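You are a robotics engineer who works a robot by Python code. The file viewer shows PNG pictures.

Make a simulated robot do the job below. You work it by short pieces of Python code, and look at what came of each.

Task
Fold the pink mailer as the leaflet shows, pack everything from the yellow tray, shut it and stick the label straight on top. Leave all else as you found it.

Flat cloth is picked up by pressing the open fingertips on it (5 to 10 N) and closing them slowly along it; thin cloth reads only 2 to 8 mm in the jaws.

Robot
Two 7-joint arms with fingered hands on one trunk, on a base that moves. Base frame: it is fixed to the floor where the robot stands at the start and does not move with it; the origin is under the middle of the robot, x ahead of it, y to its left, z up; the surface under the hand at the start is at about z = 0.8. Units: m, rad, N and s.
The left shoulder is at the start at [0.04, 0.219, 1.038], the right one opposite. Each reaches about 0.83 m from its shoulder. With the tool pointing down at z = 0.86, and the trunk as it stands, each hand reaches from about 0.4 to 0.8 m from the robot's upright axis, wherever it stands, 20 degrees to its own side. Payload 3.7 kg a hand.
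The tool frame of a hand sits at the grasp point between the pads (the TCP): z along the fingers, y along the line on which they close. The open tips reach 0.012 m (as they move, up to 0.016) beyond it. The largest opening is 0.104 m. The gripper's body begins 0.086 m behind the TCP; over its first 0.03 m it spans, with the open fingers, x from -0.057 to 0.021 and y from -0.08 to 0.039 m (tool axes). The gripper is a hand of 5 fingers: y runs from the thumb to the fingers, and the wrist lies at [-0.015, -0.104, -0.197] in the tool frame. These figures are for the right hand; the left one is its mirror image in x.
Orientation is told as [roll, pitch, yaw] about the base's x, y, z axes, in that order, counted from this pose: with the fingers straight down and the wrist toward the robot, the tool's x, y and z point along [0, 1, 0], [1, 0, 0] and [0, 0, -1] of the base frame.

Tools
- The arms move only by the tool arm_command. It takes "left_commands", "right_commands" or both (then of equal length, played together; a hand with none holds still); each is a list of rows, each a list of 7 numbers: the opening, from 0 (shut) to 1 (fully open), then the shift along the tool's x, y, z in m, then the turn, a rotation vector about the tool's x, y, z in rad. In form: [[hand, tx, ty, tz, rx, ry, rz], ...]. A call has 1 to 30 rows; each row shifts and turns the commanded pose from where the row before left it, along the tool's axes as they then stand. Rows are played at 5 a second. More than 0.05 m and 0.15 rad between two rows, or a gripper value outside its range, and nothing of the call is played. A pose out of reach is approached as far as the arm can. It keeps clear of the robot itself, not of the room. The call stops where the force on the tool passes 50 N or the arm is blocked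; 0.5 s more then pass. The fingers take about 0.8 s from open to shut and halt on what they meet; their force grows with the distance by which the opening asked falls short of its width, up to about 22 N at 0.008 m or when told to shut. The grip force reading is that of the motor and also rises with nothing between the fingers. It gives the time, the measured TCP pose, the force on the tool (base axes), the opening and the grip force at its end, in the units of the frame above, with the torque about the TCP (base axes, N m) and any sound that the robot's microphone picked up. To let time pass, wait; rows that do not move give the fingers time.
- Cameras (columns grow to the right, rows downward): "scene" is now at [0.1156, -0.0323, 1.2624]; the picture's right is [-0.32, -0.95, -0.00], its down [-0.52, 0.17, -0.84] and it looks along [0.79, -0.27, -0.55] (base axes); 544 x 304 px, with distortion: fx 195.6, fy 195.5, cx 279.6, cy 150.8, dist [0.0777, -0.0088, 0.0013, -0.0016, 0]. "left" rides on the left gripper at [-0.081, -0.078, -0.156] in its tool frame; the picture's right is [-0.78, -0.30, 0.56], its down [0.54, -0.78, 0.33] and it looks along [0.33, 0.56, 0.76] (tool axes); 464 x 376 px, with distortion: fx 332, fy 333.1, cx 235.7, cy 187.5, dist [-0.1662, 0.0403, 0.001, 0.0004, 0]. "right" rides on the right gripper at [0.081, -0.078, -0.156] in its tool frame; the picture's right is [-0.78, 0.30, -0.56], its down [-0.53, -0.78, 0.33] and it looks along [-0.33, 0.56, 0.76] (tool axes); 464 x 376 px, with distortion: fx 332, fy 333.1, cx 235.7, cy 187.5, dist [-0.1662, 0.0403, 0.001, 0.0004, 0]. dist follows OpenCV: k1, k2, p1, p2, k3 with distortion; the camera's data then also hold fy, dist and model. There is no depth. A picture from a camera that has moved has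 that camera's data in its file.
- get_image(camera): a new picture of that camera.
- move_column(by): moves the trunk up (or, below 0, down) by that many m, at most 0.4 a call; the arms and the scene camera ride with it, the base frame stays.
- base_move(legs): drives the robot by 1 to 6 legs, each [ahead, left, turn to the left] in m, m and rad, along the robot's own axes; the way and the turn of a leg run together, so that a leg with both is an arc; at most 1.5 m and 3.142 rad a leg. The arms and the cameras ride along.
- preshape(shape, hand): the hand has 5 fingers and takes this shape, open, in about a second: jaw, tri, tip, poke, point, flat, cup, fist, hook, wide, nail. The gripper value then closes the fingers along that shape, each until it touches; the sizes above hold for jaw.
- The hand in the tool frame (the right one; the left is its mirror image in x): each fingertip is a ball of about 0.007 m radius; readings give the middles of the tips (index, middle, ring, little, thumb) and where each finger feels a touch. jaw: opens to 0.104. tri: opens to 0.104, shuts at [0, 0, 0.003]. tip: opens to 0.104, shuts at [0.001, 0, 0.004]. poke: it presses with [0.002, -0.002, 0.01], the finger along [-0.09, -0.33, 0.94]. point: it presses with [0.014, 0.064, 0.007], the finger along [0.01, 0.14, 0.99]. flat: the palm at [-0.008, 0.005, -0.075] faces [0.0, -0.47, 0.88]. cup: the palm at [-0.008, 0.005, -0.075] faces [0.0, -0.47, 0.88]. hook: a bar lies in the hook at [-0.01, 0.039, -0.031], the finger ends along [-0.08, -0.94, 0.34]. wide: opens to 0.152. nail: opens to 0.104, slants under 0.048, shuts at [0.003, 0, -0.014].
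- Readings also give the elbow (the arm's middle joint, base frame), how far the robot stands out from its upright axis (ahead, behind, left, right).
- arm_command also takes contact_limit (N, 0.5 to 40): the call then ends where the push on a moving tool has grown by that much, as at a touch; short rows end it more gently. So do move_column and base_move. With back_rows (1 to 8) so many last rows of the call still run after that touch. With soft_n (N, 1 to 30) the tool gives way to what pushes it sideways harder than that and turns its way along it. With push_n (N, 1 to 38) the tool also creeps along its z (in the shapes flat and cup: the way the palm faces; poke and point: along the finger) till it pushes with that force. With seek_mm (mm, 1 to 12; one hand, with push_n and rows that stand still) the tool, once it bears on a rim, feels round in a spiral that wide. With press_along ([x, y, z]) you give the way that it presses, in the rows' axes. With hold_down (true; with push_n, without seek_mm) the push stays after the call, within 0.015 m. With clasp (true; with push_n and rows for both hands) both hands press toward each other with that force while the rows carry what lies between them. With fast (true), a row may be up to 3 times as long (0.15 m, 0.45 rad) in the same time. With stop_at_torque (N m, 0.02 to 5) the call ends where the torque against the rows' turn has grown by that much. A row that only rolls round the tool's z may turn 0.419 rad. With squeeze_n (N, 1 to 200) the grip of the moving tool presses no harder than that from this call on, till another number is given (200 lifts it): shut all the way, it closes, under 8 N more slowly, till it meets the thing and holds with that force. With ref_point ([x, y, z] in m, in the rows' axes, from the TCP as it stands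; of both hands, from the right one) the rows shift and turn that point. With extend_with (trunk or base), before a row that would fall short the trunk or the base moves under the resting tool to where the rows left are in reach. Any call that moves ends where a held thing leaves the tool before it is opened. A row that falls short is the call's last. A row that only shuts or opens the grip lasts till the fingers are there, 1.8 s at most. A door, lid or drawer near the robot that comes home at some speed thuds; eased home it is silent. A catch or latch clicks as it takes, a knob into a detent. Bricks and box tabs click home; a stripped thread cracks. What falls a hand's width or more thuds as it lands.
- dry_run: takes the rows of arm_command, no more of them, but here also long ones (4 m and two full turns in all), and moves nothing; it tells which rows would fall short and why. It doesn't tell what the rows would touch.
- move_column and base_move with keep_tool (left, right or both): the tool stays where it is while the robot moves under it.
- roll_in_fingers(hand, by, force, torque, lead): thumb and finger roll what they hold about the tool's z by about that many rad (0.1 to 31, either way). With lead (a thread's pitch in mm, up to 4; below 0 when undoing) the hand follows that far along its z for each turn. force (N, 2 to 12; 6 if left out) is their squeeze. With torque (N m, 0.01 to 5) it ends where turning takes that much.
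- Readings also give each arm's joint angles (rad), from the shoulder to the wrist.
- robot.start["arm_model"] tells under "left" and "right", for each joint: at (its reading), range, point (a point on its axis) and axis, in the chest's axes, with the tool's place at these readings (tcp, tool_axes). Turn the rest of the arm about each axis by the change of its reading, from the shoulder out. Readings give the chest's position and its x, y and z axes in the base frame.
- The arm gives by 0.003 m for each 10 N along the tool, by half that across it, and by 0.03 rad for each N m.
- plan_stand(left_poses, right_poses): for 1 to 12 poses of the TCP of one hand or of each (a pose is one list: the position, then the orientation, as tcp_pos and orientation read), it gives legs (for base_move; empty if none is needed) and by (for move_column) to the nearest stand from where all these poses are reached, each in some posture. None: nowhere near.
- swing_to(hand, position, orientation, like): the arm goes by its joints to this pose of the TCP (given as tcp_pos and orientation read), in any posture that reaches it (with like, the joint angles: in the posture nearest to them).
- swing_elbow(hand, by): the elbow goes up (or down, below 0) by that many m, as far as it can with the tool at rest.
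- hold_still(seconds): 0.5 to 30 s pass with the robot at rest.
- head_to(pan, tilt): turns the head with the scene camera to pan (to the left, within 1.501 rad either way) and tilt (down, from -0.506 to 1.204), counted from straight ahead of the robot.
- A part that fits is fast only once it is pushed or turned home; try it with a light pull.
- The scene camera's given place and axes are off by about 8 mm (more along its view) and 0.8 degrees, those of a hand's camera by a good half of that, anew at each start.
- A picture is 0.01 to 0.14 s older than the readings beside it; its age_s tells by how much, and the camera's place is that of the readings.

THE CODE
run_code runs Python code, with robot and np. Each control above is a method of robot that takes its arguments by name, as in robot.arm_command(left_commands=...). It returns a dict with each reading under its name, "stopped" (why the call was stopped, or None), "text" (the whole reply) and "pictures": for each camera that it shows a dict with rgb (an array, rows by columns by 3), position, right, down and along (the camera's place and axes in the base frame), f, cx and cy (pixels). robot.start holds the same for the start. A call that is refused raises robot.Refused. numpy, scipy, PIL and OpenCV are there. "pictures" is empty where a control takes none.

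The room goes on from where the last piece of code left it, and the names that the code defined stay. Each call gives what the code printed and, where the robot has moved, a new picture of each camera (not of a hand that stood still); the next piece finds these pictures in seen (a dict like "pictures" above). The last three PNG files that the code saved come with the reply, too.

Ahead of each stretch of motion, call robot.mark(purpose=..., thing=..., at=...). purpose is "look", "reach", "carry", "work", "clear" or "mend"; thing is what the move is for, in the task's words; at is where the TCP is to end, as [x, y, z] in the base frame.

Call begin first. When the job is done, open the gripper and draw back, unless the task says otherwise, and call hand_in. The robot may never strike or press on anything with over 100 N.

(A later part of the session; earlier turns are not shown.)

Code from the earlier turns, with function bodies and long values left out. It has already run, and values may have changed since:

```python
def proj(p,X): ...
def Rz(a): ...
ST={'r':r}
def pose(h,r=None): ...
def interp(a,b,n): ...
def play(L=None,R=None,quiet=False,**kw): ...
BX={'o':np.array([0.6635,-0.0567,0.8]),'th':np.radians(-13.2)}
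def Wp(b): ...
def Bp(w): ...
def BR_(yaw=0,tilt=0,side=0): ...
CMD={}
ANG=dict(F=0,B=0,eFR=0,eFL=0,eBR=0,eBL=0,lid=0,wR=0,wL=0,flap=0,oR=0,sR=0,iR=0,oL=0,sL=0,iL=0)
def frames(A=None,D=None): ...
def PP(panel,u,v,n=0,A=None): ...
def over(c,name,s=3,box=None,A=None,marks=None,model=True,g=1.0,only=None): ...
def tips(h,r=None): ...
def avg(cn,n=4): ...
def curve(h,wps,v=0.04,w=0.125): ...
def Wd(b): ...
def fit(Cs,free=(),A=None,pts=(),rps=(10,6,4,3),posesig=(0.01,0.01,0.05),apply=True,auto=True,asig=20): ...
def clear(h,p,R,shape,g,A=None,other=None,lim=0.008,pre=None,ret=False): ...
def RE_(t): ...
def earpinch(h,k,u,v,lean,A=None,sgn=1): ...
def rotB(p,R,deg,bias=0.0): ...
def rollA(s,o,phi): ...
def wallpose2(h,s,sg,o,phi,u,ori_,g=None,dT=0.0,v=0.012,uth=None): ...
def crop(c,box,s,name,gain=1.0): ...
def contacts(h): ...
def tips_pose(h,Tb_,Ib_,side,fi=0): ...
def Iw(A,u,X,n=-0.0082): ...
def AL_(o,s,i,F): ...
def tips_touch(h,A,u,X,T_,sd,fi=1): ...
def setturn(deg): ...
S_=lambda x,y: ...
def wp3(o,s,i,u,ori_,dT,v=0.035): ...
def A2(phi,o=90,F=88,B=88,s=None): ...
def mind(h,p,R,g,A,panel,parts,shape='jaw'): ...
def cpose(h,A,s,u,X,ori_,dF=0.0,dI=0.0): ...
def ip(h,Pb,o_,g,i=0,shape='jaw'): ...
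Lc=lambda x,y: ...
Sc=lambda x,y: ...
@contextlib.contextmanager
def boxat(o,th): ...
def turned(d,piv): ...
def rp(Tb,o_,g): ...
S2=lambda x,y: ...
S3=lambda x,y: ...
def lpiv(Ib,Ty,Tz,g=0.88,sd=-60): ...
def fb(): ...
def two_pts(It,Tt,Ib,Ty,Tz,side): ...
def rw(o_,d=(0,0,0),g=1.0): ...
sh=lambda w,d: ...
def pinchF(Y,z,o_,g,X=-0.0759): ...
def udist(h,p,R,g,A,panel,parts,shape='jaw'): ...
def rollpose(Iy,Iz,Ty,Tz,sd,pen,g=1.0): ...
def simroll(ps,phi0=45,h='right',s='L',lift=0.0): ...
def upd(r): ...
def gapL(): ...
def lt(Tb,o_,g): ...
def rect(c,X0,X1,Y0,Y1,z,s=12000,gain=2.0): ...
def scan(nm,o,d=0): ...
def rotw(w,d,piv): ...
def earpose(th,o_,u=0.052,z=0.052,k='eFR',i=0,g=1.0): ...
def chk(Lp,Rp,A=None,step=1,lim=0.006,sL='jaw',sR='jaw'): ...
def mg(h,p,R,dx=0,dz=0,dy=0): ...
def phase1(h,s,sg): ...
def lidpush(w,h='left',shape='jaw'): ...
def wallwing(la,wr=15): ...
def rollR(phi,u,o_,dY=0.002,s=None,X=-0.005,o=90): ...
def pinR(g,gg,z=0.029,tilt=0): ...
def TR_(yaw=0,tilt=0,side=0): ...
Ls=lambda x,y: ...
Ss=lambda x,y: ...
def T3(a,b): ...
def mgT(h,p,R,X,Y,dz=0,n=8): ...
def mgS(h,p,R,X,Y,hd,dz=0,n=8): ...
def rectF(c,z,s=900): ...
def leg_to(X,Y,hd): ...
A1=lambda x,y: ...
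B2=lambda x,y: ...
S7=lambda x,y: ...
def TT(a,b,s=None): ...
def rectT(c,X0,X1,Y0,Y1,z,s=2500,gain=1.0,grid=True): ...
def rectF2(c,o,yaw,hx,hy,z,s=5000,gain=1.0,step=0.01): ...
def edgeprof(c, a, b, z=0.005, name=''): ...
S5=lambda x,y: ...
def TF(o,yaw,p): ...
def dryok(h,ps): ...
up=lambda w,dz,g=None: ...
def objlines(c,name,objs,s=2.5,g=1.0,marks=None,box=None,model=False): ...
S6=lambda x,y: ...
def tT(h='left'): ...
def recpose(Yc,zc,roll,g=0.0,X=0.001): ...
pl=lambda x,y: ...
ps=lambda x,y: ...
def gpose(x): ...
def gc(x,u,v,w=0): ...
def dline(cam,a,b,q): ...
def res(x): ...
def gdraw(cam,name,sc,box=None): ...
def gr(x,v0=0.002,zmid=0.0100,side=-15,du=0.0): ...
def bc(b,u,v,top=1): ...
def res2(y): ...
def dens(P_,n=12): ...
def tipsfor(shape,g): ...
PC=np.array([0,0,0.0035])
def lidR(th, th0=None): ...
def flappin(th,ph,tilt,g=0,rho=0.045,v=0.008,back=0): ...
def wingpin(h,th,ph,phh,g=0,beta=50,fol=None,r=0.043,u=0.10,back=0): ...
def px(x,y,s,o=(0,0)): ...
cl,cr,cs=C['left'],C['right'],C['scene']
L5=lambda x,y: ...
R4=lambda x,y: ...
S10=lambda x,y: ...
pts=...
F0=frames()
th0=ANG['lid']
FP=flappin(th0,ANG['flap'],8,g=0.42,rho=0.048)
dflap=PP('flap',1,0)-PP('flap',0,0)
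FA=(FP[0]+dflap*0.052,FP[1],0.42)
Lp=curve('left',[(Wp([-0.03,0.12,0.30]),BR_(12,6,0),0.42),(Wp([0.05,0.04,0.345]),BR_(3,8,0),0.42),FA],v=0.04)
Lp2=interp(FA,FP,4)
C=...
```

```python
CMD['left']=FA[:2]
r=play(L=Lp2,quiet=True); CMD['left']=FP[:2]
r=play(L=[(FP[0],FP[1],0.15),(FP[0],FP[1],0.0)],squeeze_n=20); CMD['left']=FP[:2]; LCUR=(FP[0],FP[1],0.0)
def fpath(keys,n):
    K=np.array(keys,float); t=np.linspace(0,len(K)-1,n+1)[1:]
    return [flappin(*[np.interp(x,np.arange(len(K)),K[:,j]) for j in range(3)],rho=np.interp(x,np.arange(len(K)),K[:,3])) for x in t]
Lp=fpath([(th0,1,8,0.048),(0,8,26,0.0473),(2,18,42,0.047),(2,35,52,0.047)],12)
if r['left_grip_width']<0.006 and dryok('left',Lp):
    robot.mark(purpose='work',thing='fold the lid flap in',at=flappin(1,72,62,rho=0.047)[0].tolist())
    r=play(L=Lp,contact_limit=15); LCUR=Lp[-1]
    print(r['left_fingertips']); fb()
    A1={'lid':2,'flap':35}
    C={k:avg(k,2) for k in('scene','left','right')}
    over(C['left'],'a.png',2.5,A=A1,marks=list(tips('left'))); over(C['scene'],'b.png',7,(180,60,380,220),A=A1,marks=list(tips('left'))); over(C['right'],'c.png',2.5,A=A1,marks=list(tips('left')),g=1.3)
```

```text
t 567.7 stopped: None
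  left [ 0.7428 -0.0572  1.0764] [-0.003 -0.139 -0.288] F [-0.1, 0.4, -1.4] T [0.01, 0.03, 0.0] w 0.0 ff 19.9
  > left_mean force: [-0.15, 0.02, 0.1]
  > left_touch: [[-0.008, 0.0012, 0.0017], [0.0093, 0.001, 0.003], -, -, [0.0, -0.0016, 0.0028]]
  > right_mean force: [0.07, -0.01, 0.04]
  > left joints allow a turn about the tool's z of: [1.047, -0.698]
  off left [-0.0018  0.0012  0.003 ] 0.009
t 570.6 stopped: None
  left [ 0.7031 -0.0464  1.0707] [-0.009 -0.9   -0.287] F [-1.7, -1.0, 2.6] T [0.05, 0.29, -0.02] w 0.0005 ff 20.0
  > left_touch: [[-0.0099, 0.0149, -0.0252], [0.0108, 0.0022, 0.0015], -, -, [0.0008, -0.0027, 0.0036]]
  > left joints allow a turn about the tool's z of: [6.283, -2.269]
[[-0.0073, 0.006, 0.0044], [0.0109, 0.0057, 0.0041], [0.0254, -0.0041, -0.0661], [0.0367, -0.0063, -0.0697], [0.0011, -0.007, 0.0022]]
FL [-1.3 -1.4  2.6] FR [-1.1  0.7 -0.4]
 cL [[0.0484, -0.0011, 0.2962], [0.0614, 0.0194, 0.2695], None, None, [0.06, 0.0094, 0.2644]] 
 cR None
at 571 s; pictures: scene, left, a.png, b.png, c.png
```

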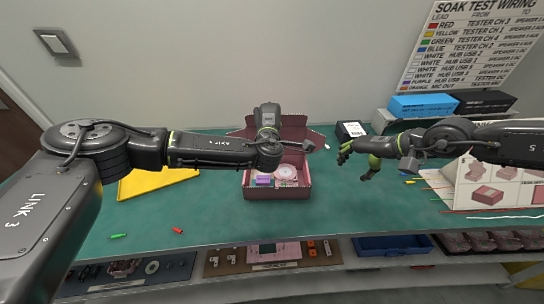

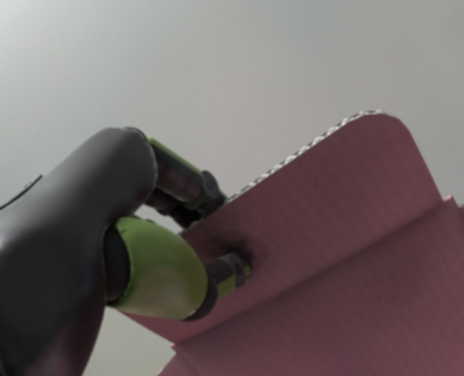

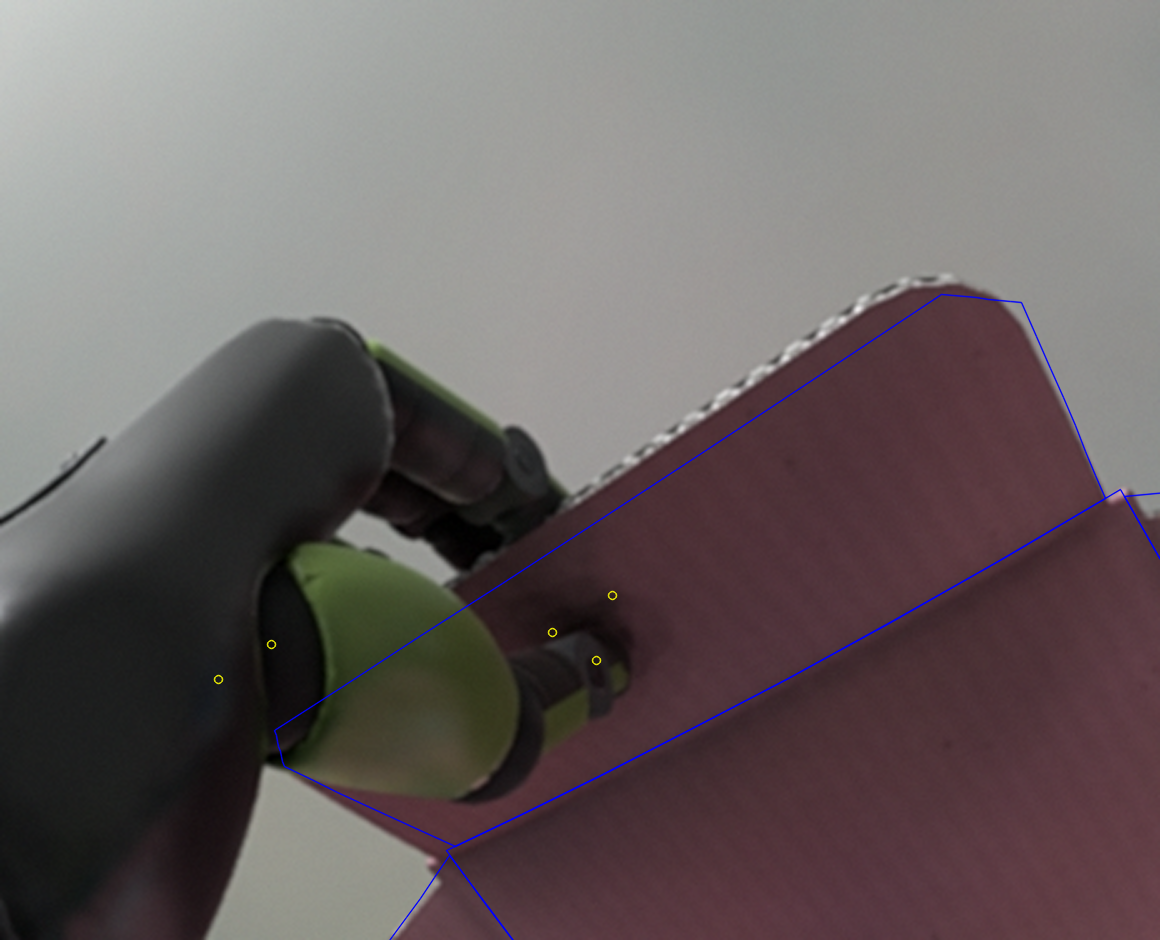

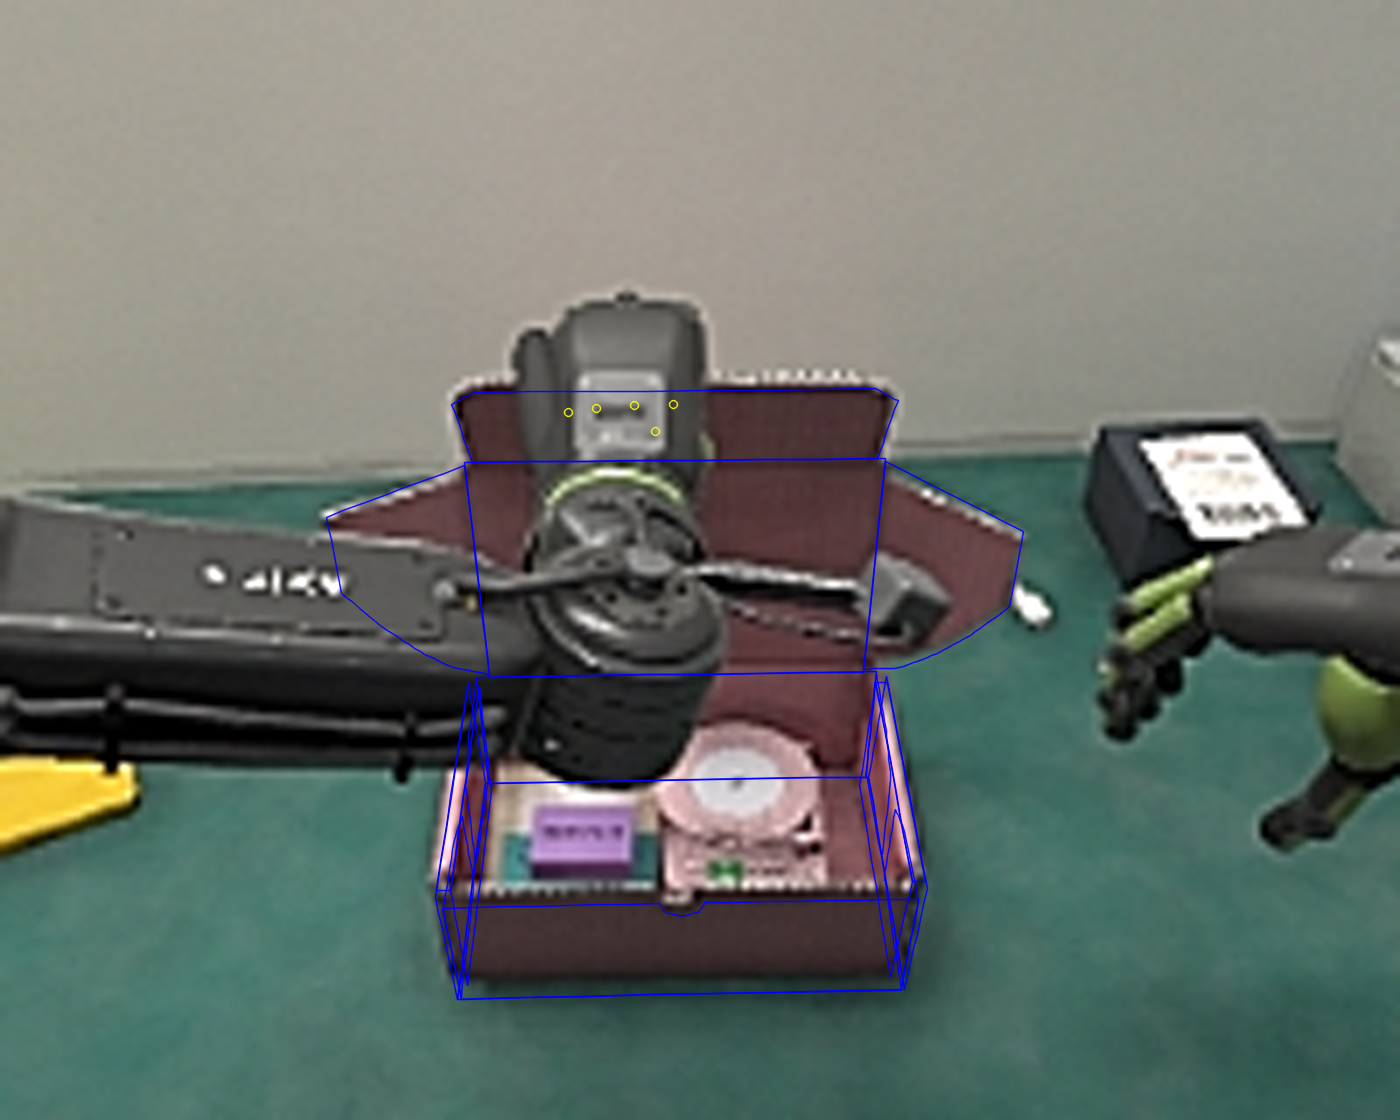

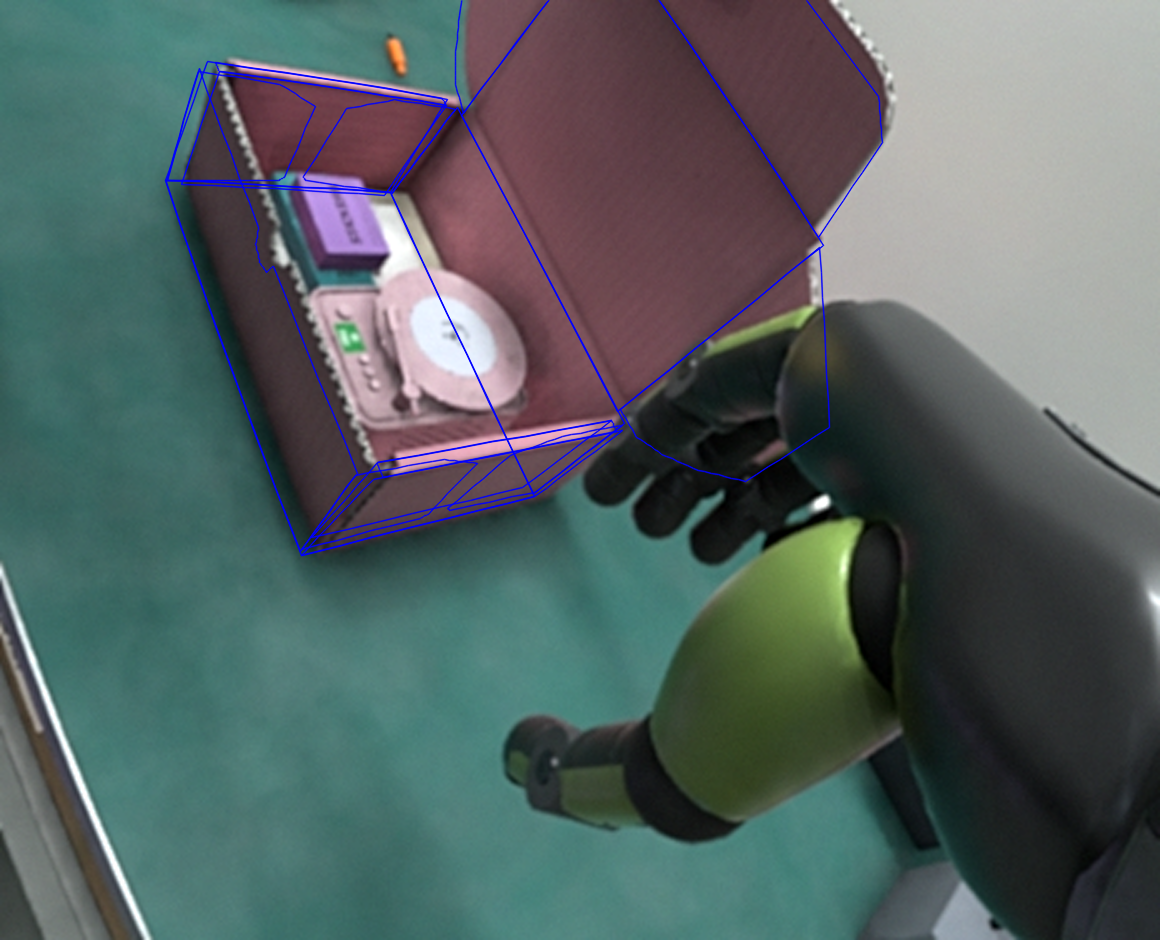

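```python
cl,cr,cs=C['left'],C['right'],C['scene']
H25=lambda x,y:px(x,y,2.5); S7=lambda x,y:px(x,y,7,(180,60))
pts=[(cr,'F',(0.0813,0.1145),H25(374,467)),(cr,'F',(0.0813,-0.1145),H25(219,68)),(cr,'base',(-0.0759,-0.1164),H25(316,549)),(cr,'oR',(0.0834,-0.0759),H25(396,470)),(cr,'lid',(0.142,-0.107),H25(820,244)),(cr,'lid',(0,0.107),H25(477,113)),(cr,'flap',(0.077,-0.085),H25(884,62)),
(cs,'F',(0.0813,-0.1145),S7(437,896)),(cs,'F',(0.0813,0.1145),S7(917,887)),(cs,'base',(-0.0759,0.1164),S7(460,980)),(cs,'base',(-0.0759,-0.1164),S7(900,972)),(cs,'flap',(0.077,-0.085),S7(866,376)),(cs,'flap',(0.077,0.085),S7(482,381)),(cs,'lid',(0.142,-0.107),S7(886,461)),(cs,'wR',(0.074,0.109),S7(1023,531)),(cs,'wL',(0.074,-0.109),S7(327,518)),(cs,'lid',(0,-0.107),S7(864,664)),
(cl,'lid',(0.142,0.107),H25(432,862)),(cl,'lid',(0.142,-0.107),H25(1128,492)),(cl,'flap',(0.077,-0.085),H25(915,282))]
A_=fit([cl,cr,cs],['lid','flap','B','F'],A={'lid':6,'flap':22},pts=pts,auto=False,apply=True)
for c_,k,uv,q in pts: print('LRS'[[id(cl),id(cr),id(cs)].index(id(c_))],k,uv,(proj(c_,PP(k,*uv))[0]-q).round(1))
pin=tips('left')[[1,4]].mean(0); M=frames()['flap']; print(np.linalg.inv(M)@np.r_[Bp(pose('left')[0]+pose('left')[1]@PC),1])
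```

```text
n [] rms 2.72 shift(box axes) [0.0109 0.0001] turn -0.17 {'lid': (np.float64(4.3), np.float64(2.1)), 'flap': (np.float64(22.9), np.float64(1.2)), 'B': (np.float64(88.1), np.float64(1.4)), 'F': (np.float64(84.9), np.float64(0.7))}
R F (0.0813, 0.1145) [-0.1  0.7]
R F (0.0813, -0.1145) [-1.5  0.8]
R base (-0.0759, -0.1164) [1.8 0. ]
R oR (0.0834, -0.0759) [-0.2  1.3]
R lid (0.142, -0.107) [-1.1  0. ]
R lid (0, 0.107) [-2.4  1.5]
R flap (0.077, -0.085) [-0.5  5.7]
S F (0.0813, -0.1145) [ 1.  -0.4]
S F (0.0813, 0.1145) [-0.3 -0.2]
S base (-0.0759, 0.1164) [-0.1  0.1]
S base (-0.0759, -0.1164) [0.1 0.1]
S flap (0.077, -0.085) [-0.5 -0. ]
S flap (0.077, 0.085) [ 0.8 -0.4]
S lid (0.142, -0.107) [0.1 0.4]
S wR (0.074, 0.109) [0.1 0.7]
S wL (0.074, -0.109) [-0.2  0. ]
S lid (0, -0.107) [-0.3 -0.1]
L lid (0.142, 0.107) [ 2.9 -1.1]
L lid (0.142, -0.107) [0.3 0.7]
L flap (0.077, -0.085) [-7.6  3.1]
[0.0478 0.0087 0.0018 1.    ]
at 571 s; pictures: none, as the robot has not moved
```

```python
CMD['left']=LCUR[:2]
w0=flappin(4.3,23,52,rho=0.047); off=LCUR[0]-w0[0]; print(Wd([1,0,0])@off,off[2])
Lp=fpath([(4.3,23,52,0.047),(4,36,64,0.0468),(3.5,50,74,0.0465)],8)
Lp=[(p+off*(1-0.3*(i+1)/8),R,g) for i,(p,R,g) in enumerate(Lp)]; Lp+= [Lp[-1]]*2
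if dryok('left',Lp):
    r=play(L=Lp,contact_limit=15); LCUR=Lp[-1]
    print(r['left_fingertips']); fb()
    A1={'lid':3.5,'flap':50}
    C={k:avg(k,2) for k in('scene','left','right')}
    over(C['left'],'a.png',2.5,A=A1,marks=list(tips('left'))); over(C['scene'],'b.png',7,(180,60,380,220),A=A1,marks=list(tips('left'))); over(C['right'],'c.png',2.5,A=A1,marks=list(tips('left')),g=1.3)
```

```text
0.00027996057347840934 -0.0030109639584108283
  off left [-0.0031  0.0026  0.003 ] 0.006
t 572.8 stopped: None
  left [ 0.6874 -0.0407  1.0569] [-0.006 -1.294 -0.295] F [-0.9, 0.3, 3.7] T [0.05, 0.14, 0.01] w 0.0 ff 20.0
  > left_mean force: [-1.87, 0.03, 4.46]
  > left_touch: [[-0.0084, 0.0025, 0.0022], [0.0072, 0.0016, 0.0015], -, -, [-0.0003, -0.0018, 0.0046]]
  > right_mean force: [-0.18, 0.01, 0.14]
  > left joints allow a turn about the tool's z of: [2.094, -2.094]
[[-0.0073, 0.006, 0.0044], [0.0071, 0.0054, 0.0035], [0.0254, -0.0041, -0.0661], [0.0367, -0.0063, -0.0697], [0.0, -0.0064, 0.002]]
FL [-0.9  0.   3.7] FR [ 0.2 -0.2 -0.4]
 cL [[0.034, 0.0012, 0.2568], [0.0332, 0.0168, 0.2561], None, None, [0.0352, 0.0093, 0.252]] 
 cR None
at 573 s; pictures: scene, left, a.png, b.png, c.png
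```

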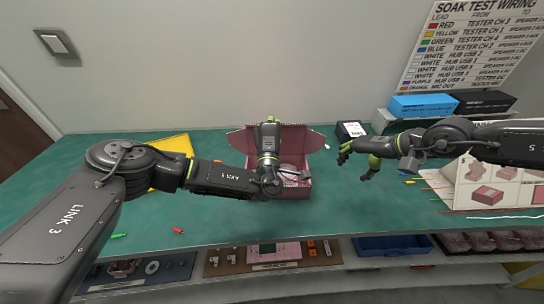

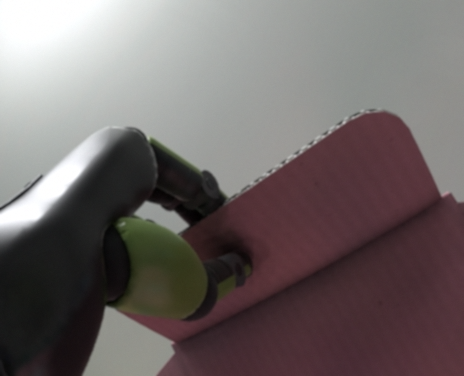

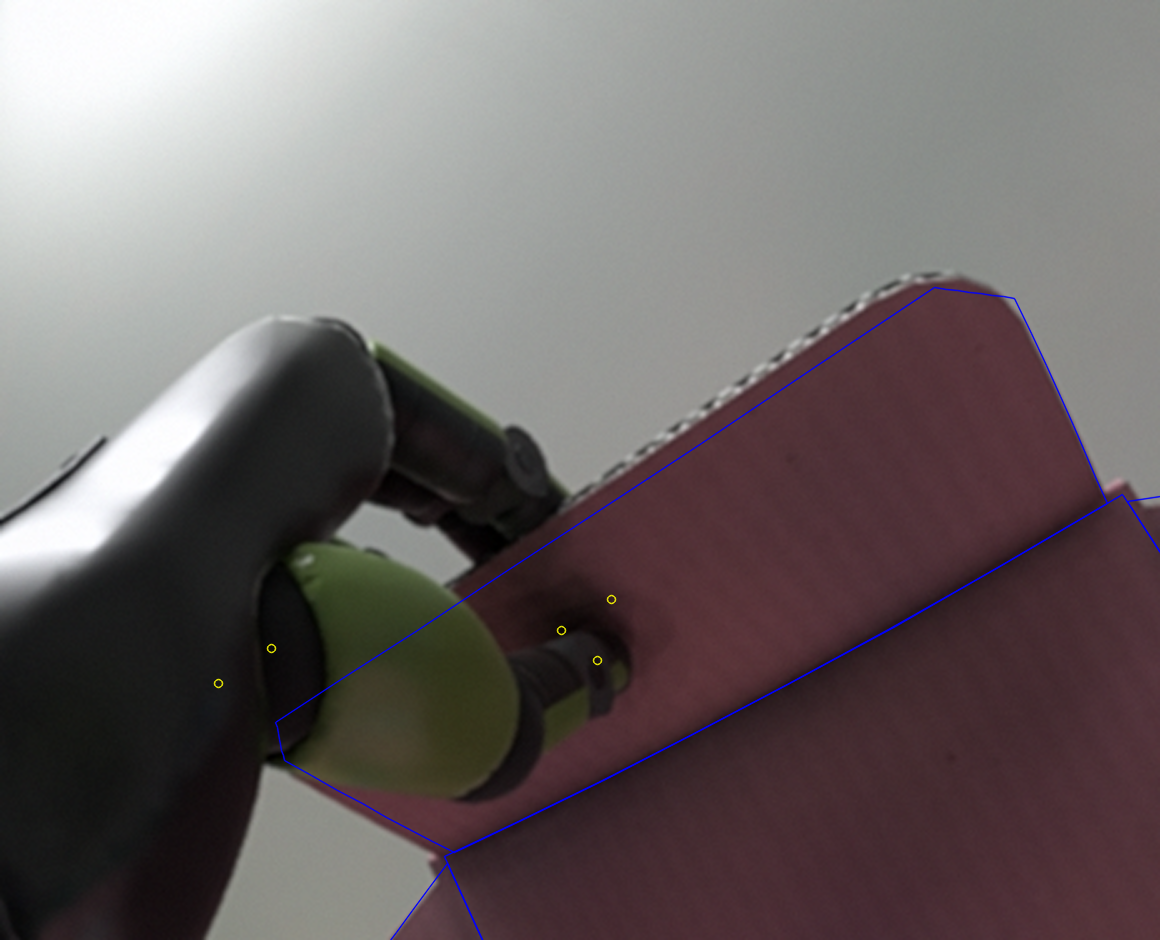

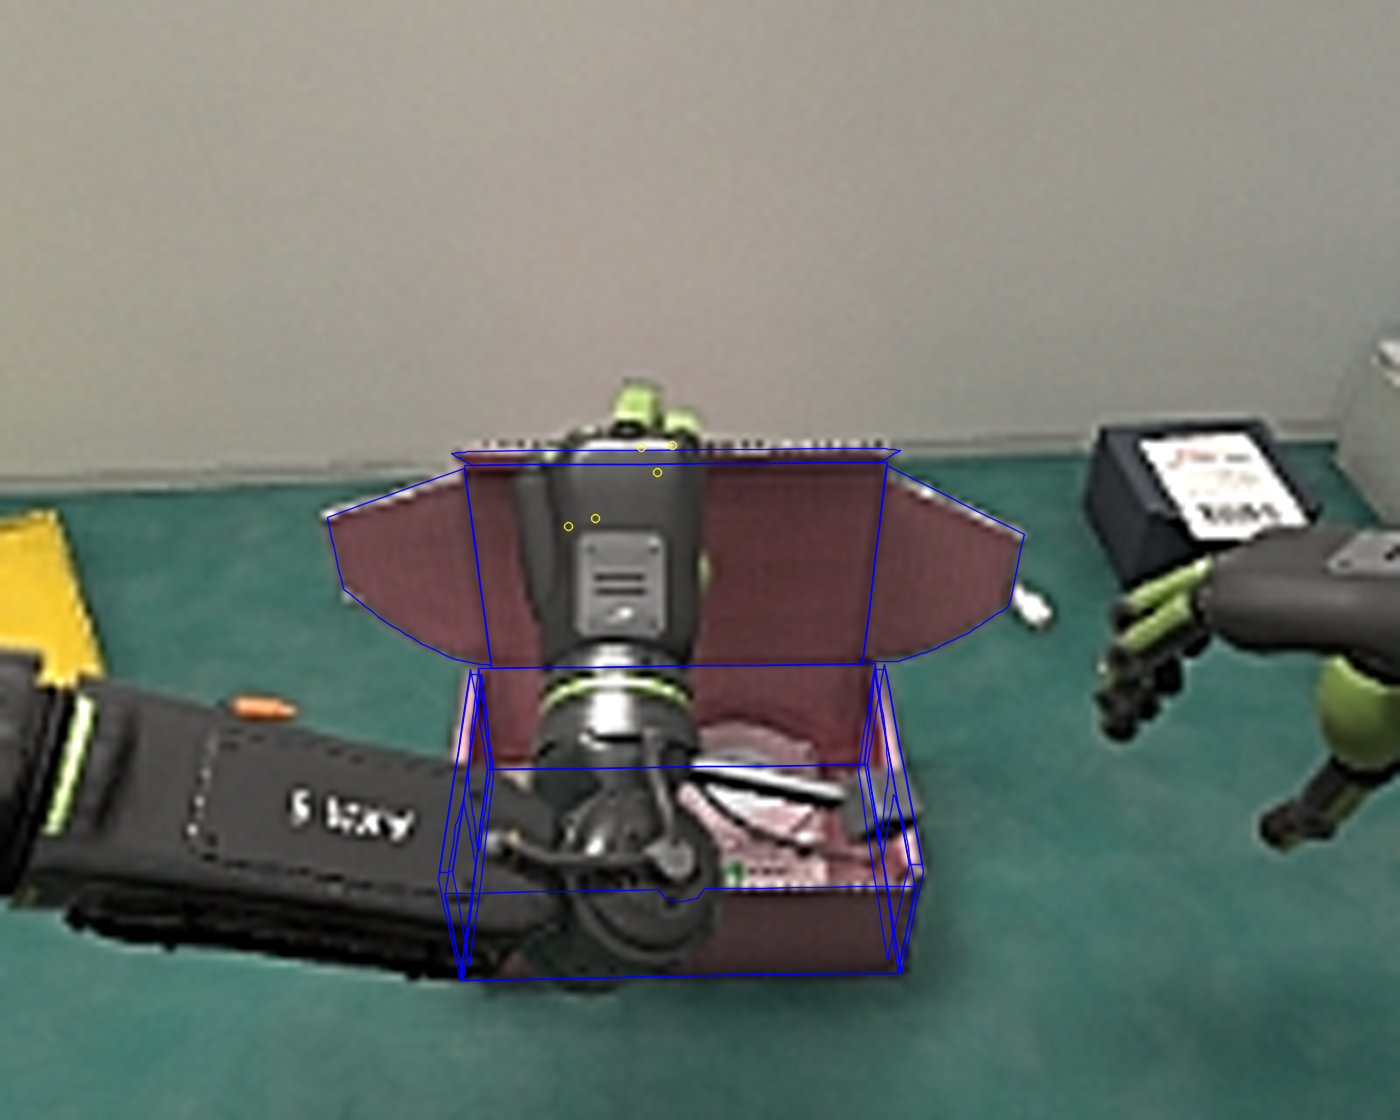

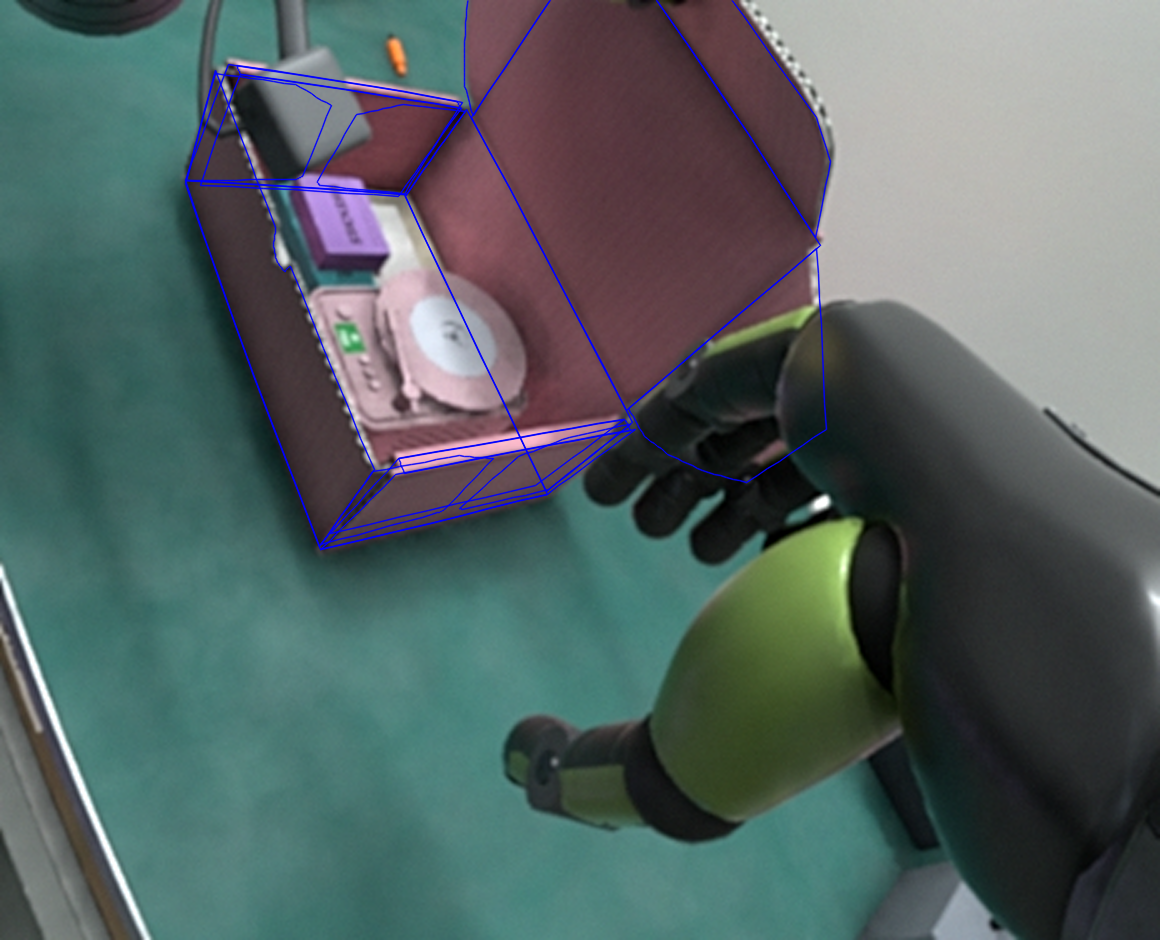

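```python
CMD['left']=LCUR[:2]; off2=off*0.7
def crT(k='flap',A=None):
    r=ST['r']; F=np.array(r['left_mean force']); T_=np.array(r['left_torque']); c0=PP(k,0,0,0,A); return (T_+np.cross(pose('left')[0]-c0,F))@Wd([0,1,0]), Rz(-BX['th'])@F
Lp=fpath([(3.5,50,74,0.0465),(3,68,81,0.0465),(2,85,85,0.047),(1,102,87,0.047)],9)
Lp=[(p+off2,R,g) for i,(p,R,g) in enumerate(Lp)]; Lp+= [Lp[-1]]*2
for i in (2,5,8): print(clear('left',Lp[i][0],Lp[i][1],'tri',0,A={'lid':2,'flap':[65,82,99][i//3]},lim=0.015))
if dryok('left',Lp):
    r=play(L=Lp,contact_limit=12); LCUR=Lp[-1]
    print(r['left_fingertips']); fb()
    A1={'lid':1,'flap':99}
    try: print(crT('flap',A1))
    except Exception as e: print(e)
    C={k:avg(k,2) for k in('scene','left','right')}
    over(C['left'],'a.png',2.5,A=A1,marks=list(tips('left'))); over(C['scene'],'b.png',7,(180,60,380,220),A=A1,marks=list(tips('left'))); over(C['right'],'c.png',2.5,A=A1,marks=list(tips('left')),g=1.3)
```

```text
index3/flap- -7, middle3/flap- -7, middle2/flap- -4, index2/flap- -2, index1/flap- 5, ring1/flap- 5, thumb3/flap+ 6, ring2/flap+ 6, ring2/flap- 6, middle1/flap- 7, little1/flap+ 12, little2/flap+ 13, thumb2/flap+ 14
index3/flap- -5, middle3/flap- -5, middle2/flap- 2, index2/flap- 4, thumb3/flap+ 4, ring2/flap- 4, ring2/flap+ 5, thumb2/flap+ 8, ring3/flap+ 9, ring1/flap- 9, index1/flap- 10, little1/flap- 10, little2/flap- 11, little2/flap+ 12, middle1/flap- 12, little3/flap+ 15
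middle3/flap- -5, index3/flap- -5, thumb2/flap+ 2, thumb3/flap+ 3, ring2/flap- 4, ring3/flap- 5, middle2/flap- 6, index2/flap- 7, little2/flap- 10, little3/flap- 11, little1/flap- 13
  off left [-0.0009  0.0016  0.006 ] 0.018
t 575.2 stopped: None
  left [ 0.6862 -0.0406  1.0212] [-0.184 -1.534 -0.114] F [-0.5, -0.2, 9.2] T [-0.03, -0.19, -0.02] w 0.0 ff 20.2
  > left_mean force: [-0.12, 1.2, 7.91]
  > left_touch: [[-0.0079, 0.0006, 0.0048], [0.0046, 0.0026, 0.0076], -, -, [-0.0006, -0.0031, 0.0013]]
  > right_mean force: [-0.16, -0.67, 0.07]
  > left joints allow a turn about the tool's z of: [5.411, -1.745]
[[-0.0077, 0.005, 0.0029], [0.0077, 0.0056, 0.003], [0.0254, -0.0041, -0.0661], [0.0367, -0.0063, -0.0697], [0.0002, -0.0086, 0.0018]]
FL [-0.4 -0.3  9.2] FR [0.  0.  0.2]
 cL [[0.0349, 0.0014, 0.2198], [0.0378, 0.014, 0.2216], None, None, [0.0313, 0.0087, 0.2161]] 
 cR None
(np.float64(0.21318296209562082), array([-0.4646,  1.1129,  7.91  ]))
at 575 s; pictures: scene, left, a.png, b.png, c.png
```

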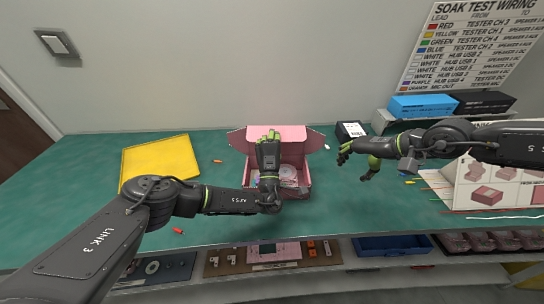

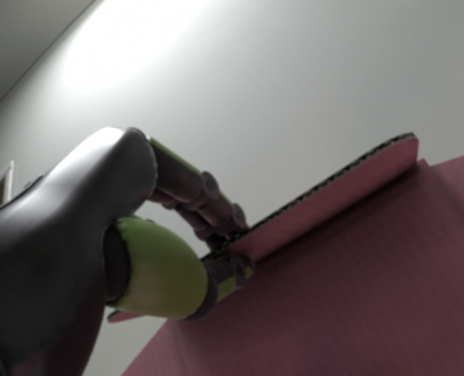

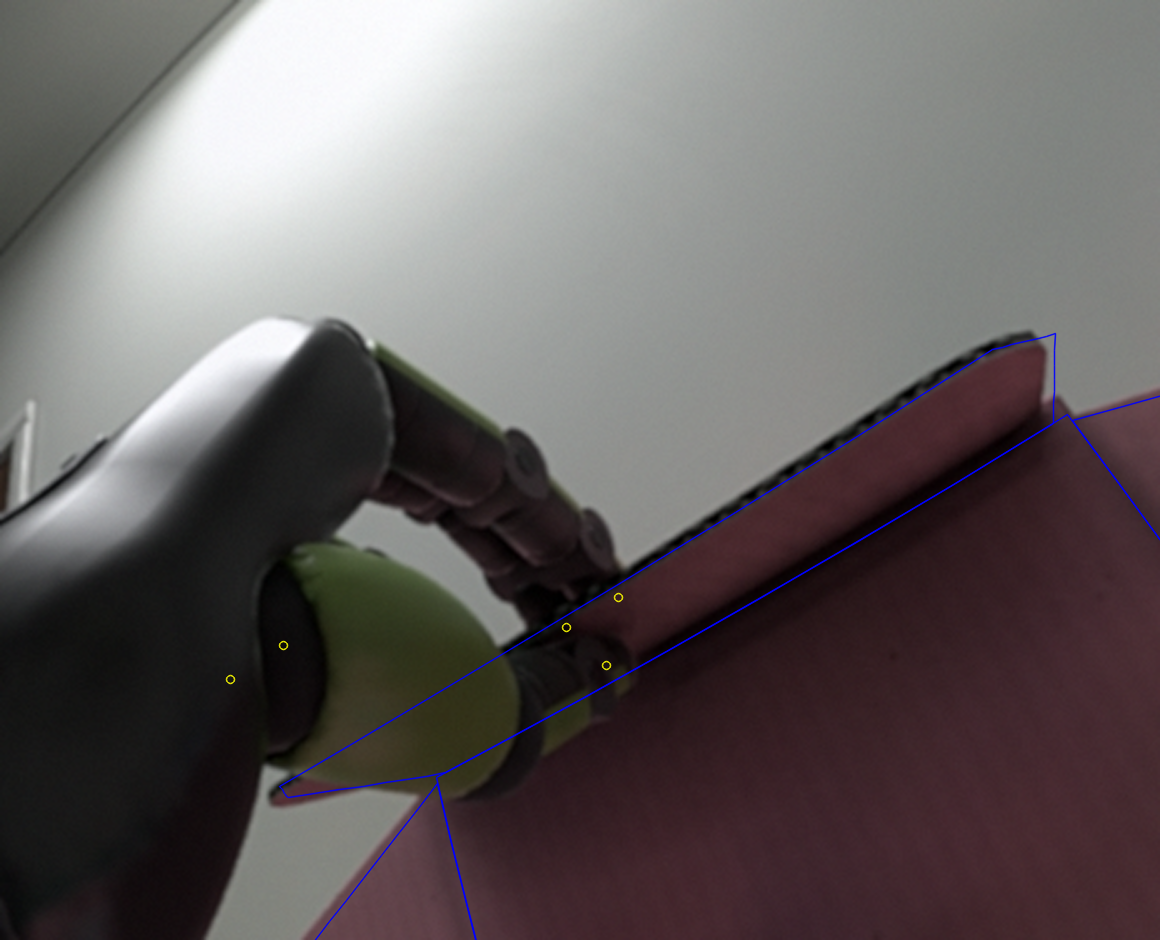

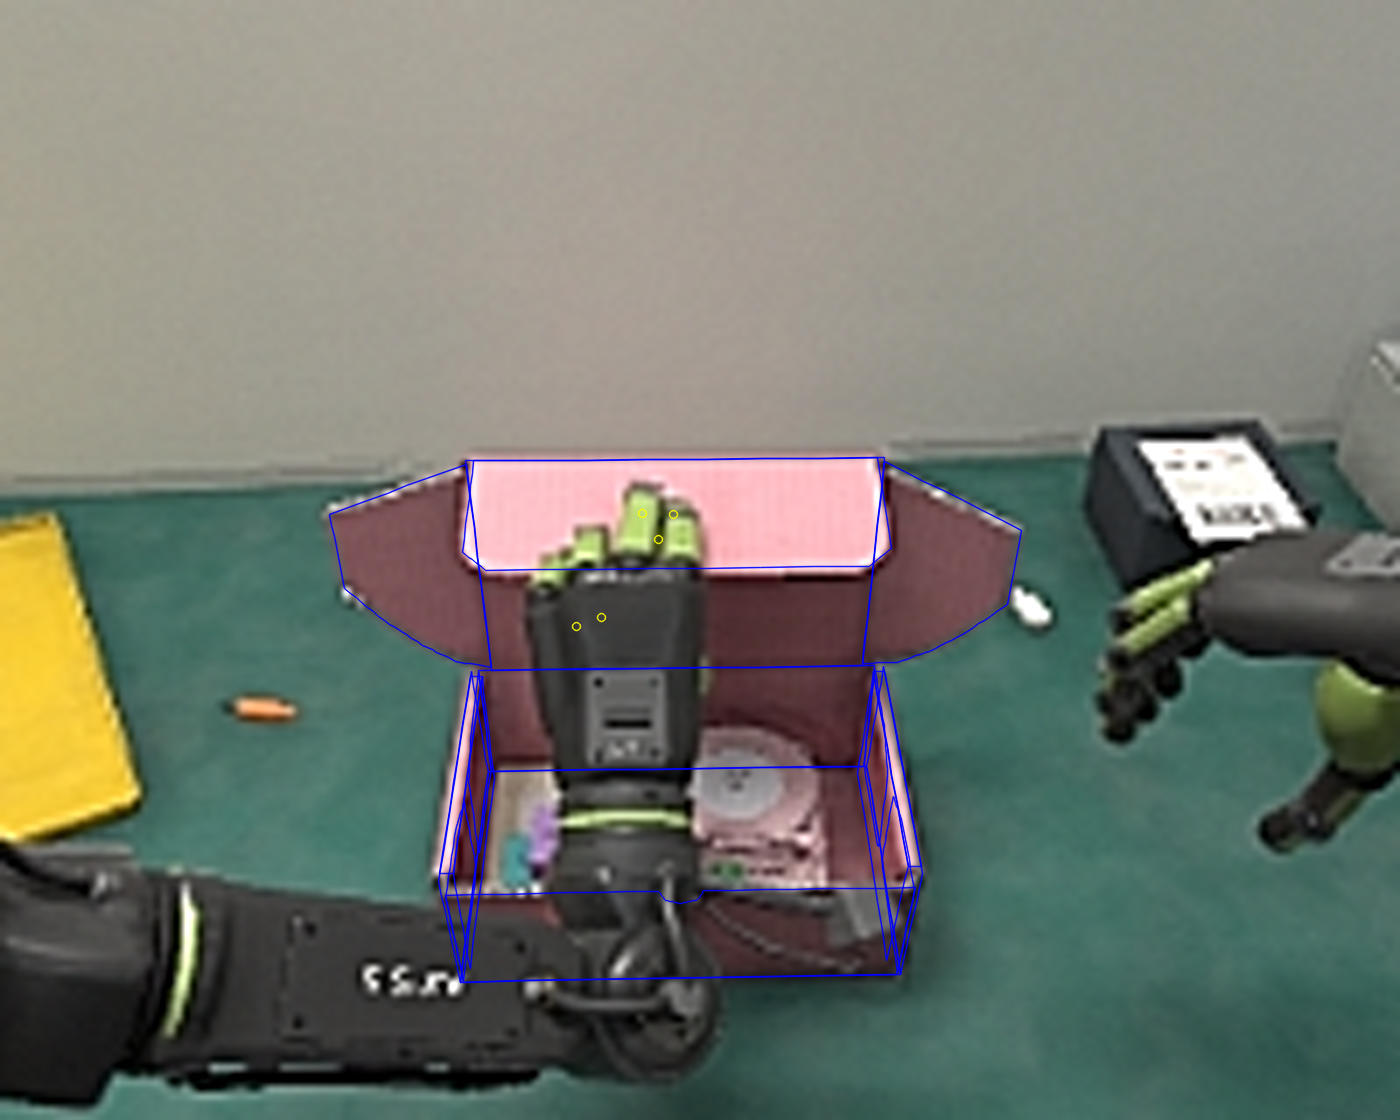

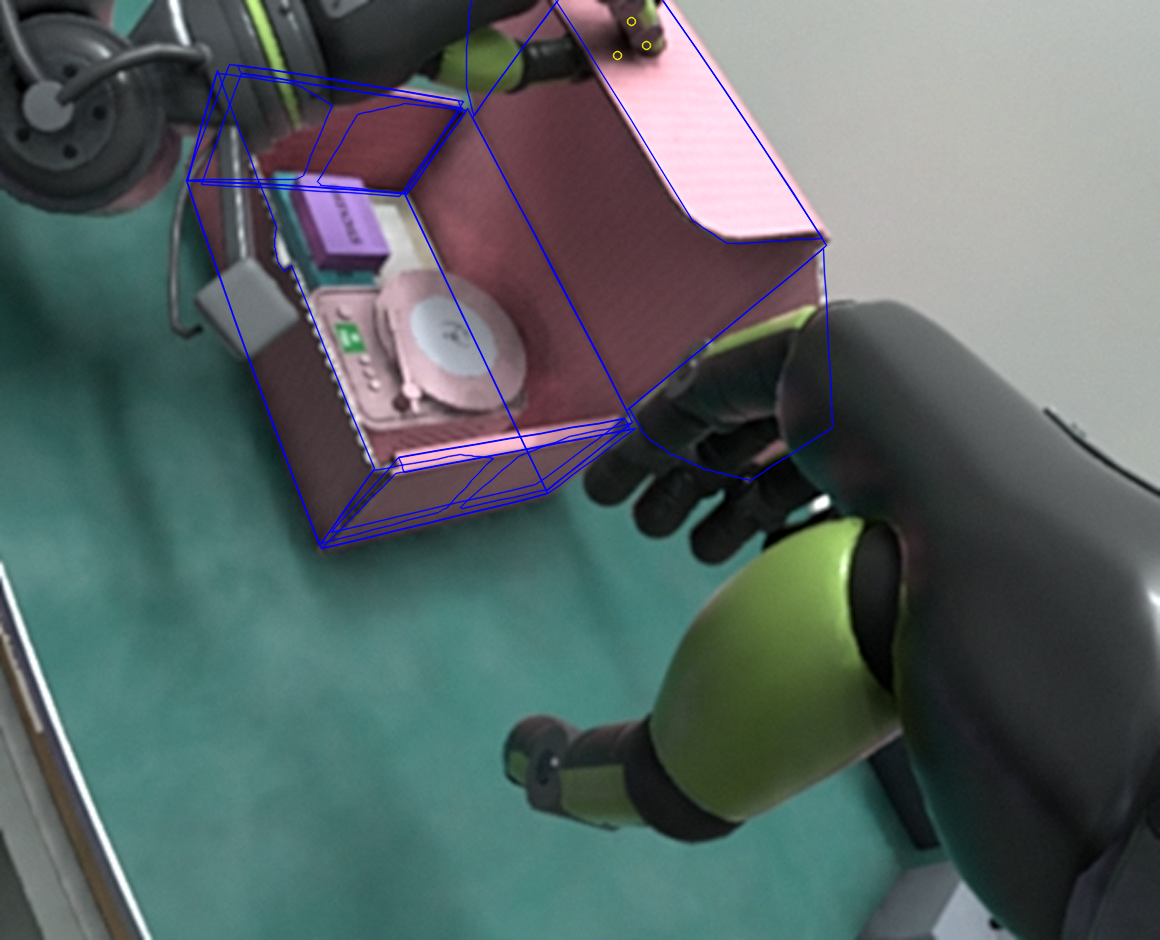

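```python
CMD['left']=LCUR[:2]
Lp=fpath([(1,102,87,0.047),(0,84,80,0.0475),(-1,66,66,0.048)],6)
Lp=[(p+off2*(1-(i+1)/6),R,g) for i,(p,R,g) in enumerate(Lp)]
e=Lp[-1]; Lp+=[(e[0]+[0,0,0.002],e[1],0.2),(e[0]+[0,0,0.004]-0.004*e[1][:,2],e[1],0.4)]
robot.mark(purpose='clear',thing='lid flap',at=(e[0]-0.05*e[1][:,2]).tolist())
if dryok('left',Lp):
    r=play(L=Lp); LCUR=Lp[-1]; CMD['left']=LCUR[:2]
    A1={'lid':0,'flap':55}
    C={k:avg(k,2) for k in('scene','left','right')}
    over(C['left'],'a.png',2.5,A=A1,marks=list(tips('left'))); over(C['right'],'c.png',2.5,A=A1,marks=list(tips('left')),g=1.3)
    WA=wingpin('left',0,0,12,g=0.36,beta=48,back=0.06)
    b1=(e[0]+[0,0,0.008]-0.05*e[1][:,2],BR_(0,60,0),0.4)
    Lp=curve('left',[b1,(Wp([-0.02,0.11,0.285]),BR_(4,35,-18),0.38),(Wp([0.035,0.195,0.25]),BR_(10,10,-40),0.36),WA],v=0.04,w=0.13)
    chk(Lp,None,A=A1,lim=0.012,sL='tri'); print(len(Lp),Bp(WA[0]),dryok('left',Lp))
```

```text
t 578.0 stopped: None
  left [ 0.6918 -0.0428  1.0536] [ 0.001 -1.156 -0.301] F [-0.1, 0.0, 0.0] T [0.0, -0.01, -0.03] w 0.0424 ff 0.0
  > left joints allow a turn about the tool's z of: [1.92, -2.269]
12 [0.0735 0.1962 0.225 ] True
at 578 s; pictures: scene, left, a.png, c.png
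```

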